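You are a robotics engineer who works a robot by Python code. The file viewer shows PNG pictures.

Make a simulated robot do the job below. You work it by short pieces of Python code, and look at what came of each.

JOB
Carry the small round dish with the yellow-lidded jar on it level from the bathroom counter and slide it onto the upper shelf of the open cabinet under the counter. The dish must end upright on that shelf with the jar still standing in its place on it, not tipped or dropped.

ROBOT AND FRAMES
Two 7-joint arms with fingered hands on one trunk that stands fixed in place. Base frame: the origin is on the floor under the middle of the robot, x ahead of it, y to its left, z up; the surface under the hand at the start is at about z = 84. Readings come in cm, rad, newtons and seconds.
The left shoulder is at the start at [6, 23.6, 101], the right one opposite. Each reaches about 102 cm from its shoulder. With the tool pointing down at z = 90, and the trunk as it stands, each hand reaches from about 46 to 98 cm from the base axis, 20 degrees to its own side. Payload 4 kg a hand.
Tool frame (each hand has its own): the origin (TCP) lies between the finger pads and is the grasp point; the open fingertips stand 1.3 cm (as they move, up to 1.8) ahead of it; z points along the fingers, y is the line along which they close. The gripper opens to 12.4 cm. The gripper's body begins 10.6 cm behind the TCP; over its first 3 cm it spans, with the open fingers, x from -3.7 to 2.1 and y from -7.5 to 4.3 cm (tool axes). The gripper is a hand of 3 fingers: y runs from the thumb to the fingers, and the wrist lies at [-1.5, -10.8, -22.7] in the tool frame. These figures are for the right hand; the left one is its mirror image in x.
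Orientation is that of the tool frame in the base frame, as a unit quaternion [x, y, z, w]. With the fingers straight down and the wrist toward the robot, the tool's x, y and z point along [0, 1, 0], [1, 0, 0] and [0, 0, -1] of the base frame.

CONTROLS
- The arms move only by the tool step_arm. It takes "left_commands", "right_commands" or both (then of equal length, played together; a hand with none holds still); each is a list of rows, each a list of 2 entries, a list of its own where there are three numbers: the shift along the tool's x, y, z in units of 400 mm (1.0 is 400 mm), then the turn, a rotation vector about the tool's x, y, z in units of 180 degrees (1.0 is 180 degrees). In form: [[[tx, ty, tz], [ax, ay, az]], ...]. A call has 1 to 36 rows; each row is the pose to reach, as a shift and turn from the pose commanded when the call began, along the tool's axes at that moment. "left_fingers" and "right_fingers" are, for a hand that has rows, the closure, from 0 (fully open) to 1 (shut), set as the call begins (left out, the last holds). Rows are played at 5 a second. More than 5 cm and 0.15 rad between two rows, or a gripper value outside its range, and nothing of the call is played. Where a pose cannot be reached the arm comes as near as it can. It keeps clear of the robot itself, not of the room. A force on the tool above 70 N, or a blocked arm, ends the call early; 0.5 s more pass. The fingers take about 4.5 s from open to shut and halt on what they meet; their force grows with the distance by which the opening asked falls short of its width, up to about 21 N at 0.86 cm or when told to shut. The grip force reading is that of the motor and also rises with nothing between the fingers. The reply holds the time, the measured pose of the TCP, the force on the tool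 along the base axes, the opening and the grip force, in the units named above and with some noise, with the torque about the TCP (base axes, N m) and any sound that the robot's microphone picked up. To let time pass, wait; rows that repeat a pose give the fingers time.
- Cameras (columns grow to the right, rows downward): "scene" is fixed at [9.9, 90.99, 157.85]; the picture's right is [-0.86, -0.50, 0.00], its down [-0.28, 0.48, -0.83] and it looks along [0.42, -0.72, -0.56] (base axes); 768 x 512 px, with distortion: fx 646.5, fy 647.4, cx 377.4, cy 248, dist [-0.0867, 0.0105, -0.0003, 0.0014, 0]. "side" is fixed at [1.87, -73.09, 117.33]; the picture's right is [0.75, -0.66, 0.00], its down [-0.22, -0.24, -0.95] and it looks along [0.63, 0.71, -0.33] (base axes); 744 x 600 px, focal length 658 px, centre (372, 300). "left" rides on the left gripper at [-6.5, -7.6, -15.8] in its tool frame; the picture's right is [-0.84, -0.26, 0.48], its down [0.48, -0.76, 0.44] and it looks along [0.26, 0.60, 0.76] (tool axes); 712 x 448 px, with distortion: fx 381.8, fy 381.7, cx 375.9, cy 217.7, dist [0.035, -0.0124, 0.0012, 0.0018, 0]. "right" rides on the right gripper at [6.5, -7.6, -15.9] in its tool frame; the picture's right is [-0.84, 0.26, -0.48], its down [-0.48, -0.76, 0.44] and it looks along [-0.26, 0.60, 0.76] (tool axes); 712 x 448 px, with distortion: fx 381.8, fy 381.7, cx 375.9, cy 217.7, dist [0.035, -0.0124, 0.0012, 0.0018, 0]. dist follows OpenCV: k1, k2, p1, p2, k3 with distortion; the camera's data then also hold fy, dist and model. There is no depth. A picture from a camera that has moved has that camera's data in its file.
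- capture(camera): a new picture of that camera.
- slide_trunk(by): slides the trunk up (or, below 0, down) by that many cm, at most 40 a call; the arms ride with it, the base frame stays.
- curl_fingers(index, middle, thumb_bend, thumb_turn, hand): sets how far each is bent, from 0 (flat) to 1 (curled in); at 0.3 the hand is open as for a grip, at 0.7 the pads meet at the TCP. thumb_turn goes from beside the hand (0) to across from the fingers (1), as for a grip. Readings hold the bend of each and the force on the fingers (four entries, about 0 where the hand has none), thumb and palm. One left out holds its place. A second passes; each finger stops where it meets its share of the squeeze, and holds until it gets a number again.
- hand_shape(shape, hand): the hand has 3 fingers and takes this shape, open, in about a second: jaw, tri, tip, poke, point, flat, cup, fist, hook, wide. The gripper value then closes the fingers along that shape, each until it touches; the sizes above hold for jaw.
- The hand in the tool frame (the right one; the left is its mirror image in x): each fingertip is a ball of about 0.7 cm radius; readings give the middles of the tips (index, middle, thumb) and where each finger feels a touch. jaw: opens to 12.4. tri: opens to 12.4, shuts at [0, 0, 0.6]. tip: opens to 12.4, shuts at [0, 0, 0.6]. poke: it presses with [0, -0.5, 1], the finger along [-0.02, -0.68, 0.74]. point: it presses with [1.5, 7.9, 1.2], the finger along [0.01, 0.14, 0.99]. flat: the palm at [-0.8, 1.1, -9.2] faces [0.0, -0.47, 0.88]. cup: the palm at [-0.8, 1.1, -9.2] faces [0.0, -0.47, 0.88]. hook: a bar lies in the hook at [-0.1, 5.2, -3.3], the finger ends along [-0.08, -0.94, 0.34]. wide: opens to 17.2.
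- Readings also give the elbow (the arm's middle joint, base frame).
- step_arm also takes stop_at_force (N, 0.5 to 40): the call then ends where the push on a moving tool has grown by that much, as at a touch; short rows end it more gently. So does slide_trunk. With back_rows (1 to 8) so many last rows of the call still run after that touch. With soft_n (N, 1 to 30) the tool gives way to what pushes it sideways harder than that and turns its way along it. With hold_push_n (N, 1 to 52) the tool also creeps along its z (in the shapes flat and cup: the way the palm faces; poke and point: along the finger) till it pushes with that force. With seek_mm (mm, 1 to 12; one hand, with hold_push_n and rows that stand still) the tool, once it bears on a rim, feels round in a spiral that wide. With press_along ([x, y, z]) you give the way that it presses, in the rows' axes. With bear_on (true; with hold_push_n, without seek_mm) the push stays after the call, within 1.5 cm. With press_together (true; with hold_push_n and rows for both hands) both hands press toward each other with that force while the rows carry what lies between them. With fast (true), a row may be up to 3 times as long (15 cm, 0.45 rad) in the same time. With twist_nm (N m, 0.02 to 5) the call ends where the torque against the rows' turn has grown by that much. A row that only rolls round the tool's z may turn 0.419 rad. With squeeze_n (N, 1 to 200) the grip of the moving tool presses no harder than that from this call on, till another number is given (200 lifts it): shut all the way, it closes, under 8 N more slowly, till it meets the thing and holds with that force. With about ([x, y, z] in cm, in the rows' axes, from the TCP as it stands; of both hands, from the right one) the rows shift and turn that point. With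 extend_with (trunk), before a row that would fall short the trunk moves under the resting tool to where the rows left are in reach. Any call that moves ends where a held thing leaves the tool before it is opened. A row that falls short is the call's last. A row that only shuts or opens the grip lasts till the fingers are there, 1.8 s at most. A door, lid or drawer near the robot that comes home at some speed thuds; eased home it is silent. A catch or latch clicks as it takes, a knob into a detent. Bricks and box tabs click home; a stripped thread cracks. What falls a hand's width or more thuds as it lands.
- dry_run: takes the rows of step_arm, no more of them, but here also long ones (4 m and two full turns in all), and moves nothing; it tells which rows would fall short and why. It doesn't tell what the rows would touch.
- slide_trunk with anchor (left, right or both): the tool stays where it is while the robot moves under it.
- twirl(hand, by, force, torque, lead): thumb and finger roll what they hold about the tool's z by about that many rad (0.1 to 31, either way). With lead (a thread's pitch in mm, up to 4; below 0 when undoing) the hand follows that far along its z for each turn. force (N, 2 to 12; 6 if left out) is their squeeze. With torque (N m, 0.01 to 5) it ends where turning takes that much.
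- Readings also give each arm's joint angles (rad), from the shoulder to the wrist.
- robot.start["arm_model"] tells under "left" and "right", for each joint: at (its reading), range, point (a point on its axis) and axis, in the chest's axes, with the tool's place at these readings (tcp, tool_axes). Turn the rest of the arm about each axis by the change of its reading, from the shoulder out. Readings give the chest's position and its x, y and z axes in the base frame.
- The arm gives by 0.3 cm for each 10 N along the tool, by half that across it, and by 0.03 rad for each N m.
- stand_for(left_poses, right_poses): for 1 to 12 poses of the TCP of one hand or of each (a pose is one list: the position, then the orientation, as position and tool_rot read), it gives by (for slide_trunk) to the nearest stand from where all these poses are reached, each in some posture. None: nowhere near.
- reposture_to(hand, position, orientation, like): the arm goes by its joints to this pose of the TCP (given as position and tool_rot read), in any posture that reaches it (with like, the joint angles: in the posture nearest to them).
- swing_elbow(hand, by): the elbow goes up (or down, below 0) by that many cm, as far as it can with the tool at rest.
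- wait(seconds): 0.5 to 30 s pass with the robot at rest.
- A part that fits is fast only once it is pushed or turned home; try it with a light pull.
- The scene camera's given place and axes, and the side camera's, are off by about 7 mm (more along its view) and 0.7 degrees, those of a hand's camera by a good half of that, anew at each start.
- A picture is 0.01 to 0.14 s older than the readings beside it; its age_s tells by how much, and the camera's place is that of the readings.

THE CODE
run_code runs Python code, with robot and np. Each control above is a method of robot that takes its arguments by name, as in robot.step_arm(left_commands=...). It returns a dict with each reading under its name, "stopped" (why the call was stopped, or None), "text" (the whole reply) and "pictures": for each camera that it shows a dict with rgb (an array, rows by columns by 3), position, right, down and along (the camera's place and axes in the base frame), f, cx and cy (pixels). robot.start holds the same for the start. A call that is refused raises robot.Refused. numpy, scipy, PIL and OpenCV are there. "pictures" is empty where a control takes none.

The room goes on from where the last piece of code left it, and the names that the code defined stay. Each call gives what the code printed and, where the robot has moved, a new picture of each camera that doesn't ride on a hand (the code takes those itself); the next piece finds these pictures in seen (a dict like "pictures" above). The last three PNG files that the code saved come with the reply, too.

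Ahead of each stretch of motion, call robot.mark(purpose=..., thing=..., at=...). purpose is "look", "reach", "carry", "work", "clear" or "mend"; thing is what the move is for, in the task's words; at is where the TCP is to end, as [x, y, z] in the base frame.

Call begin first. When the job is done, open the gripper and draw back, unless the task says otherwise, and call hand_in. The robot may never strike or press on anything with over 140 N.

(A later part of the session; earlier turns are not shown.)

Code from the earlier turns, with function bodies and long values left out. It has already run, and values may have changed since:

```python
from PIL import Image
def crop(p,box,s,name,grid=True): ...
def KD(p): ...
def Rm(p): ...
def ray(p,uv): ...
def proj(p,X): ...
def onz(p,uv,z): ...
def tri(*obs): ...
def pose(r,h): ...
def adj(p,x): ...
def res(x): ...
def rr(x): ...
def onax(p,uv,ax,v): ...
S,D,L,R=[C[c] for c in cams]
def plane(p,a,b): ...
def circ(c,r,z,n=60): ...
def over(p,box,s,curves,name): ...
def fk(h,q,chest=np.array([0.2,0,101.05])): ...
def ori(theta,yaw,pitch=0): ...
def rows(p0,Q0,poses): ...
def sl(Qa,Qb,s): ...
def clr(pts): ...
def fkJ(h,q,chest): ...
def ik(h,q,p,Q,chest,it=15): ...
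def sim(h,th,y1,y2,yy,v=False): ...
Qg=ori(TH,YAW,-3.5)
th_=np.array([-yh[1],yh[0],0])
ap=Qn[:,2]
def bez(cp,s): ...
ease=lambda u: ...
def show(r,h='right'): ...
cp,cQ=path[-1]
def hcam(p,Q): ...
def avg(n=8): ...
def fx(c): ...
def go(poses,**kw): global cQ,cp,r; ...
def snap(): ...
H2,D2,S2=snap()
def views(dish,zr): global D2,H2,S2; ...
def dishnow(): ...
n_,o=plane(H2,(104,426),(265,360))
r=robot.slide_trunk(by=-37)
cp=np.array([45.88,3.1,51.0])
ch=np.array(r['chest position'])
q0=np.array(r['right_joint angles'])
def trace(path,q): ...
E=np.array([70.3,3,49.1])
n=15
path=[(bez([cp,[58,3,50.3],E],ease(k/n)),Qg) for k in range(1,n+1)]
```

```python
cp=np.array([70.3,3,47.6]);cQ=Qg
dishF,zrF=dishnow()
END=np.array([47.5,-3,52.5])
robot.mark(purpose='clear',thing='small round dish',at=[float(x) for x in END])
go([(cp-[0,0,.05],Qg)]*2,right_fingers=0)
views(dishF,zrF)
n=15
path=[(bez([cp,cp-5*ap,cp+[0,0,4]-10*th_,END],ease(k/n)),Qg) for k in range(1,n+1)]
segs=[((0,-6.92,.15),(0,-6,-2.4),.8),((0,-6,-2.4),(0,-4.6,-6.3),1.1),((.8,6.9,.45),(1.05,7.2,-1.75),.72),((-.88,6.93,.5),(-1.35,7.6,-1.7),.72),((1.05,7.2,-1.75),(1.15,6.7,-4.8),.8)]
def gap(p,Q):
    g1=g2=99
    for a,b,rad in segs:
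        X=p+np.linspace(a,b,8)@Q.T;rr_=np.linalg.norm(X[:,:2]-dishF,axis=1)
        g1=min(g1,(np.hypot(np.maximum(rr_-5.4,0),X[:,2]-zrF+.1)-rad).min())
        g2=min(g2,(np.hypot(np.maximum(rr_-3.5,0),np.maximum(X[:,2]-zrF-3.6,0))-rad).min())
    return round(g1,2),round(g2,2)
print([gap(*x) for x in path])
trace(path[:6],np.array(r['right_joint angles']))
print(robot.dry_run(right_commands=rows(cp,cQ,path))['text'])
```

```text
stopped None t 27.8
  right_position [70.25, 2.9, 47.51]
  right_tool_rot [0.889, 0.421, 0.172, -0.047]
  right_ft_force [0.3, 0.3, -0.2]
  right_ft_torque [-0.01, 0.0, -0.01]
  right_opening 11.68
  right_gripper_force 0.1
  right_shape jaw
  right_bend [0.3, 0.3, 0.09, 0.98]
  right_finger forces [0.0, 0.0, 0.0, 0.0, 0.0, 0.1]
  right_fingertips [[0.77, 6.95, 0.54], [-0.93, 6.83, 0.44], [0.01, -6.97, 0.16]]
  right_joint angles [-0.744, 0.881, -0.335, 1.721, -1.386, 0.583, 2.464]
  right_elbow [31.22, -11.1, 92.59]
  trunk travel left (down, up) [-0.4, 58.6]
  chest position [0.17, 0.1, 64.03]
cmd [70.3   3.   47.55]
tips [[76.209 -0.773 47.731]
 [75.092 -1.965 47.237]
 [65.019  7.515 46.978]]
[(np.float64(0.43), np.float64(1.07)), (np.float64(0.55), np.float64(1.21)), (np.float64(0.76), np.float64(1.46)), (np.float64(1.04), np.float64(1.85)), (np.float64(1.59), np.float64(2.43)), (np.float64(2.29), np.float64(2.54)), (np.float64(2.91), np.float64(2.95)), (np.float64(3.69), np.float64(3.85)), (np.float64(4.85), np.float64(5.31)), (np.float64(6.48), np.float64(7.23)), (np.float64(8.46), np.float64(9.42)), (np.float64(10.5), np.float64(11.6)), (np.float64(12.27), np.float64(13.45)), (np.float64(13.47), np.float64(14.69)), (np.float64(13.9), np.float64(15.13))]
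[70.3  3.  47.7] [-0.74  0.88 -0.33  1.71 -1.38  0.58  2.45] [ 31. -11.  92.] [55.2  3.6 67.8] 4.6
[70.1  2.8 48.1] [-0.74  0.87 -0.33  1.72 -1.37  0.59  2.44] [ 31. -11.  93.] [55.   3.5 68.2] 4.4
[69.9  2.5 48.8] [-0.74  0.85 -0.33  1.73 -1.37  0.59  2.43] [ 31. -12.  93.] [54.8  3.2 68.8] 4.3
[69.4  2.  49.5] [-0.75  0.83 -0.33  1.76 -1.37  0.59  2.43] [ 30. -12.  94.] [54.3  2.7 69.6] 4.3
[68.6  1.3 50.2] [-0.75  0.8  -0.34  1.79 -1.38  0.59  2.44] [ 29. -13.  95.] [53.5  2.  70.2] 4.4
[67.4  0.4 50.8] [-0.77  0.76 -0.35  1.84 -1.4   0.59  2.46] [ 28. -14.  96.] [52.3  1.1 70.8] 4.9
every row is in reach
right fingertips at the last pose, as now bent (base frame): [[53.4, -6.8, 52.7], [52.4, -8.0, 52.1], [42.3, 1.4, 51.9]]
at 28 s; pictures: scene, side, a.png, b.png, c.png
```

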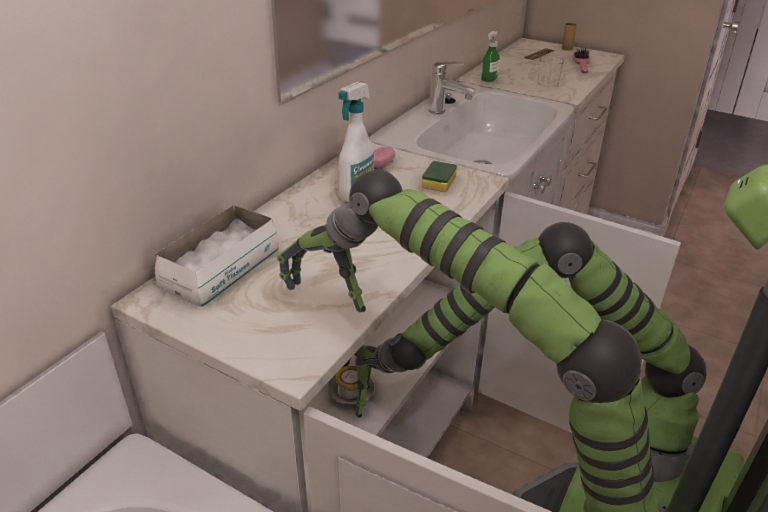

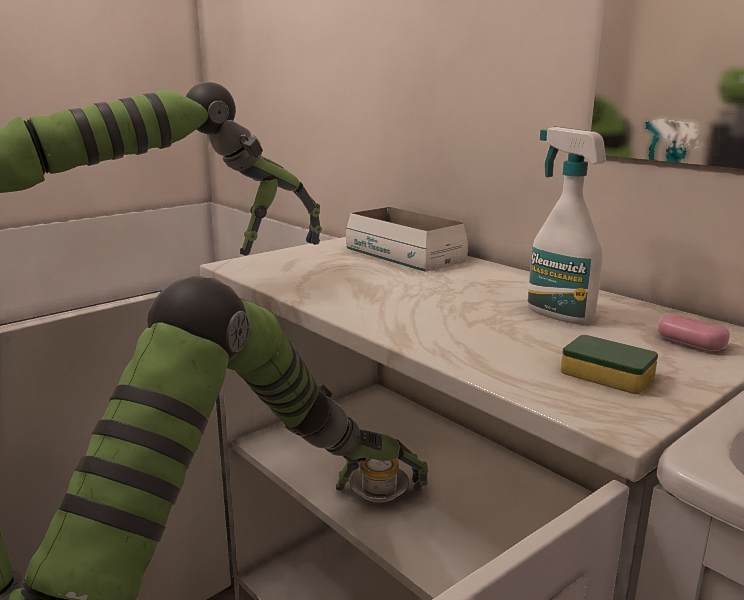

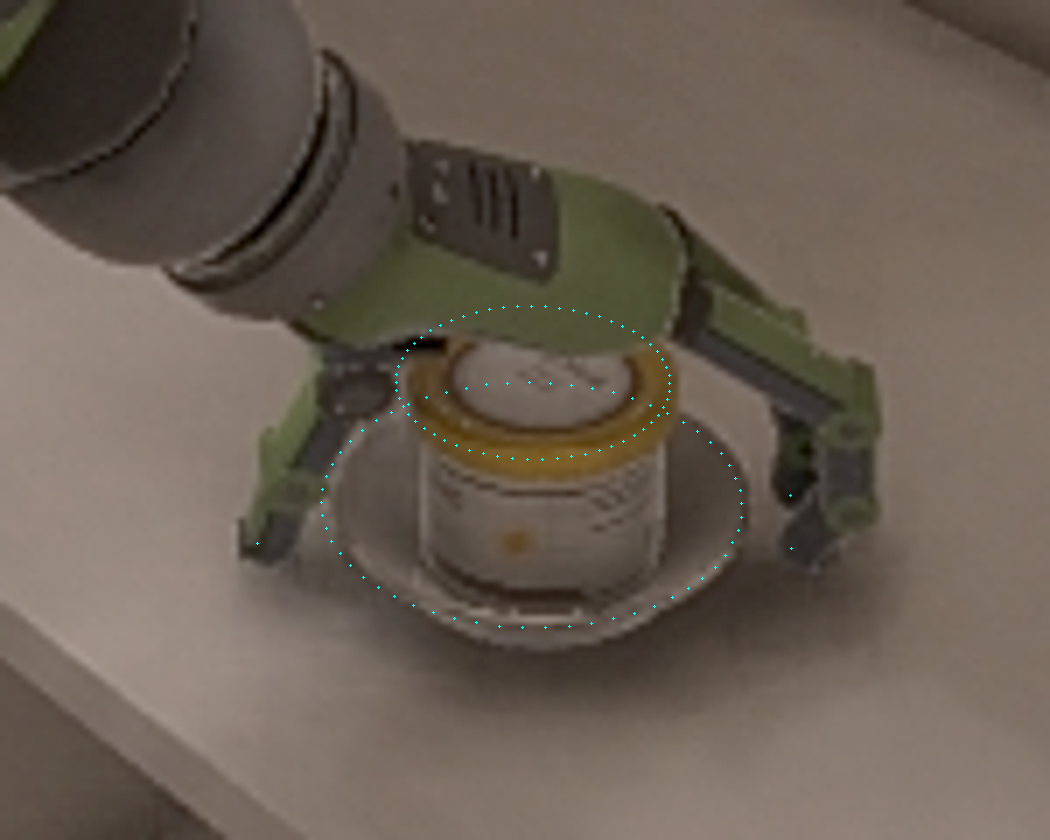

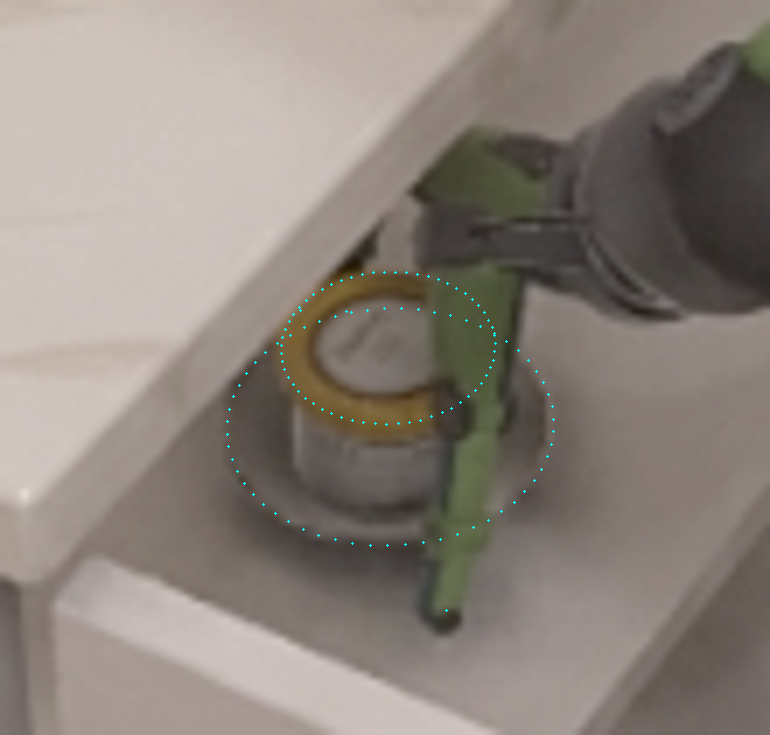

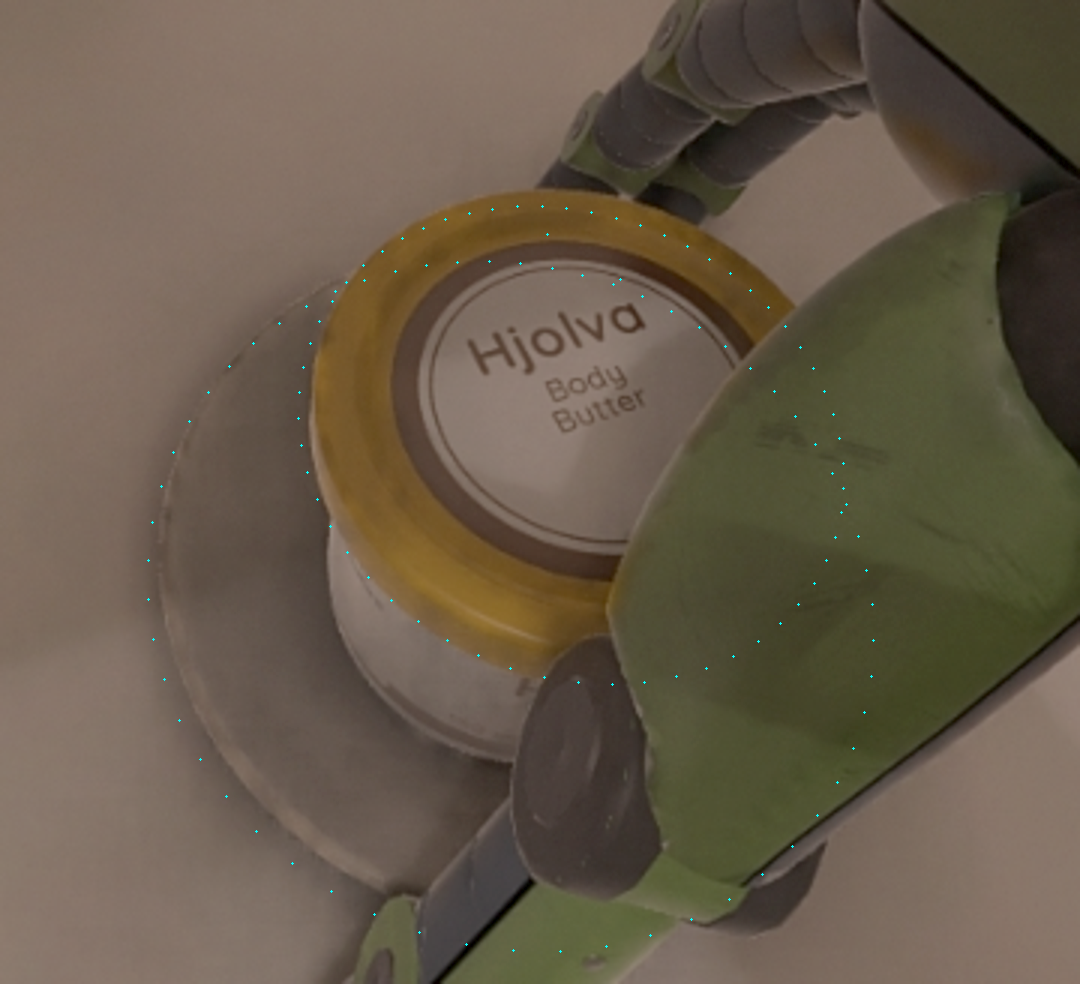

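```python
go(path,right_fingers=0)
H2,D2,S2=snap()
u=proj(D2,np.r_[dishF,zrF])[0].astype(int);over(D2,(u[0]-75,u[1]-60,u[0]+75,u[1]+60),6,[],'a.png')
u=proj(S2,np.r_[dishF,zrF])[0].astype(int);over(S2,(u[0]-55,u[1]-50,u[0]+65,u[1]+45),6,[],'b.png')
over(H2,(0,0,712,448),1,[],'h.png')
```

```text
stopped None t 34.2
  right_position [47.39, -3.07, 52.57]
  right_tool_rot [0.89, 0.42, 0.171, -0.046]
  right_ft_force [0.6, 0.1, 0.7]
  right_ft_torque [0.0, -0.01, -0.01]
  right_opening 11.68
  right_gripper_force 0.1
  right_shape jaw
  right_bend [0.3, 0.3, 0.09, 0.98]
  right_finger forces [0.0, 0.1, 0.1, 0.0, 0.0, 0.0]
  right_fingertips [[0.77, 6.95, 0.54], [-0.93, 6.83, 0.44], [0.01, -6.97, 0.16]]
  right_joint angles [-1.023, 0.428, -0.339, 2.417, -1.564, 0.749, 2.836]
  right_elbow [17.24, -20.24, 102.25]
  trunk travel left (down, up) [-0.4, 58.6]
  chest position [0.13, 0.08, 64.03]
cmd [47.5 -3.  52.5]
at 34 s; pictures: scene, side, a.png, b.png, h.png
```

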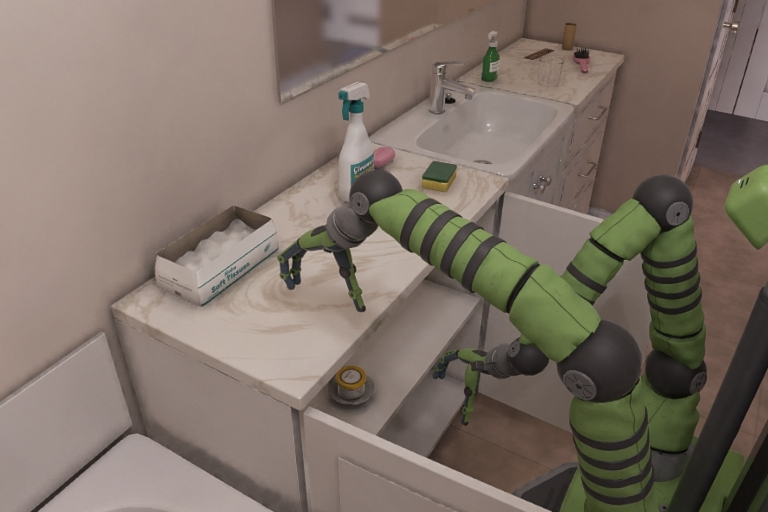

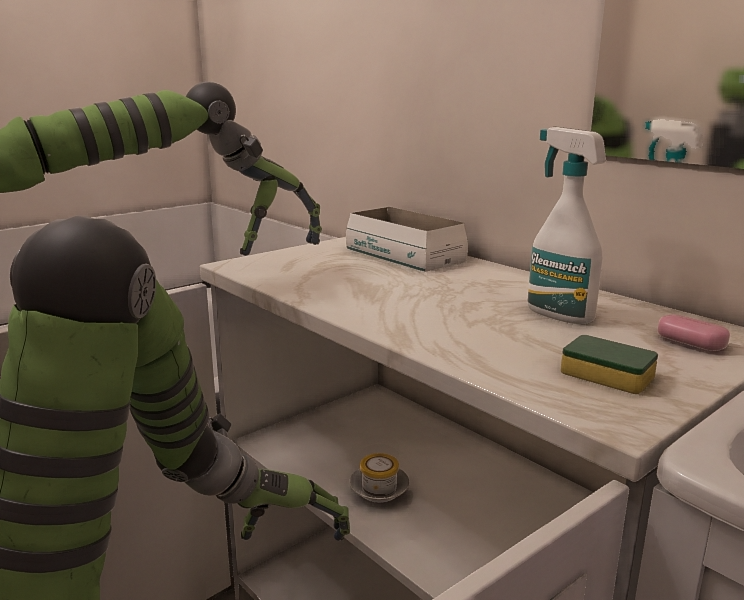

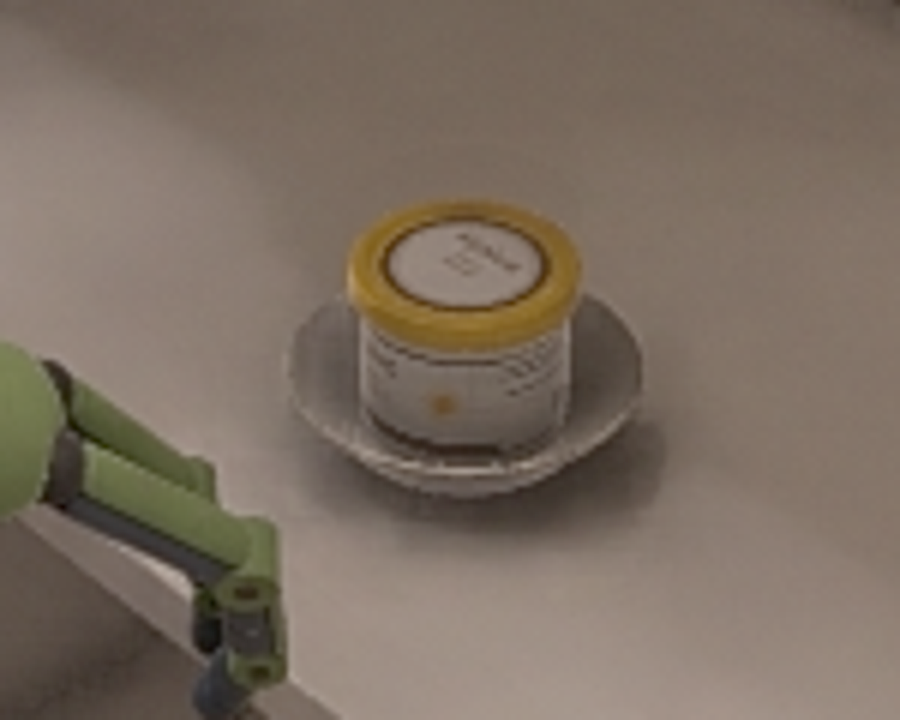

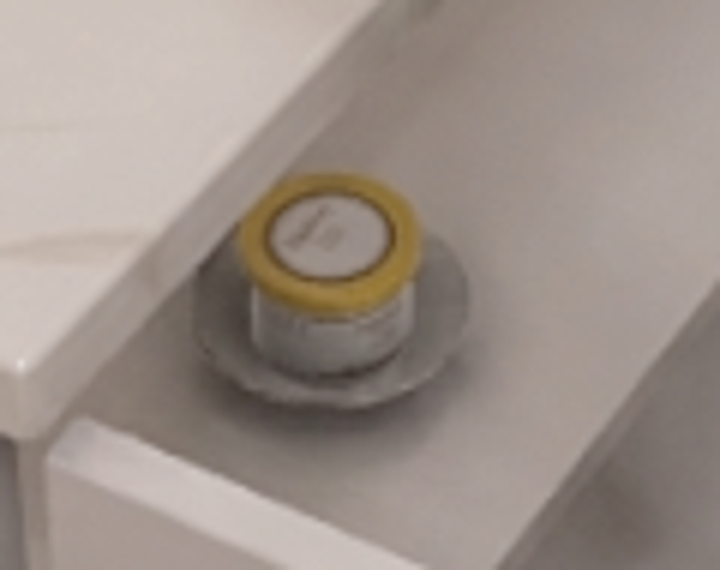

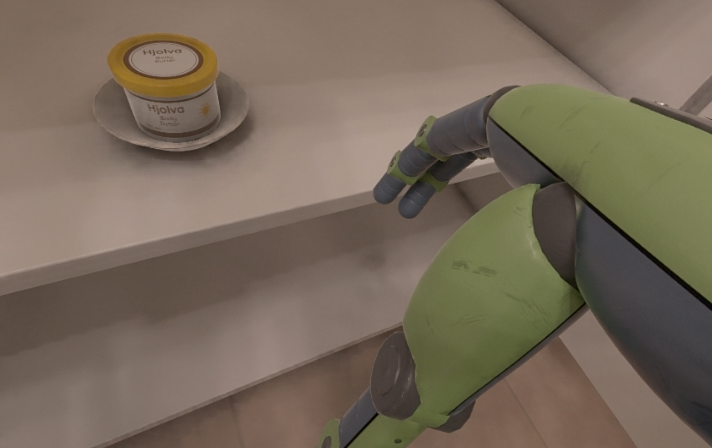

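Request:
hand_in()

```text
Handed in.
```

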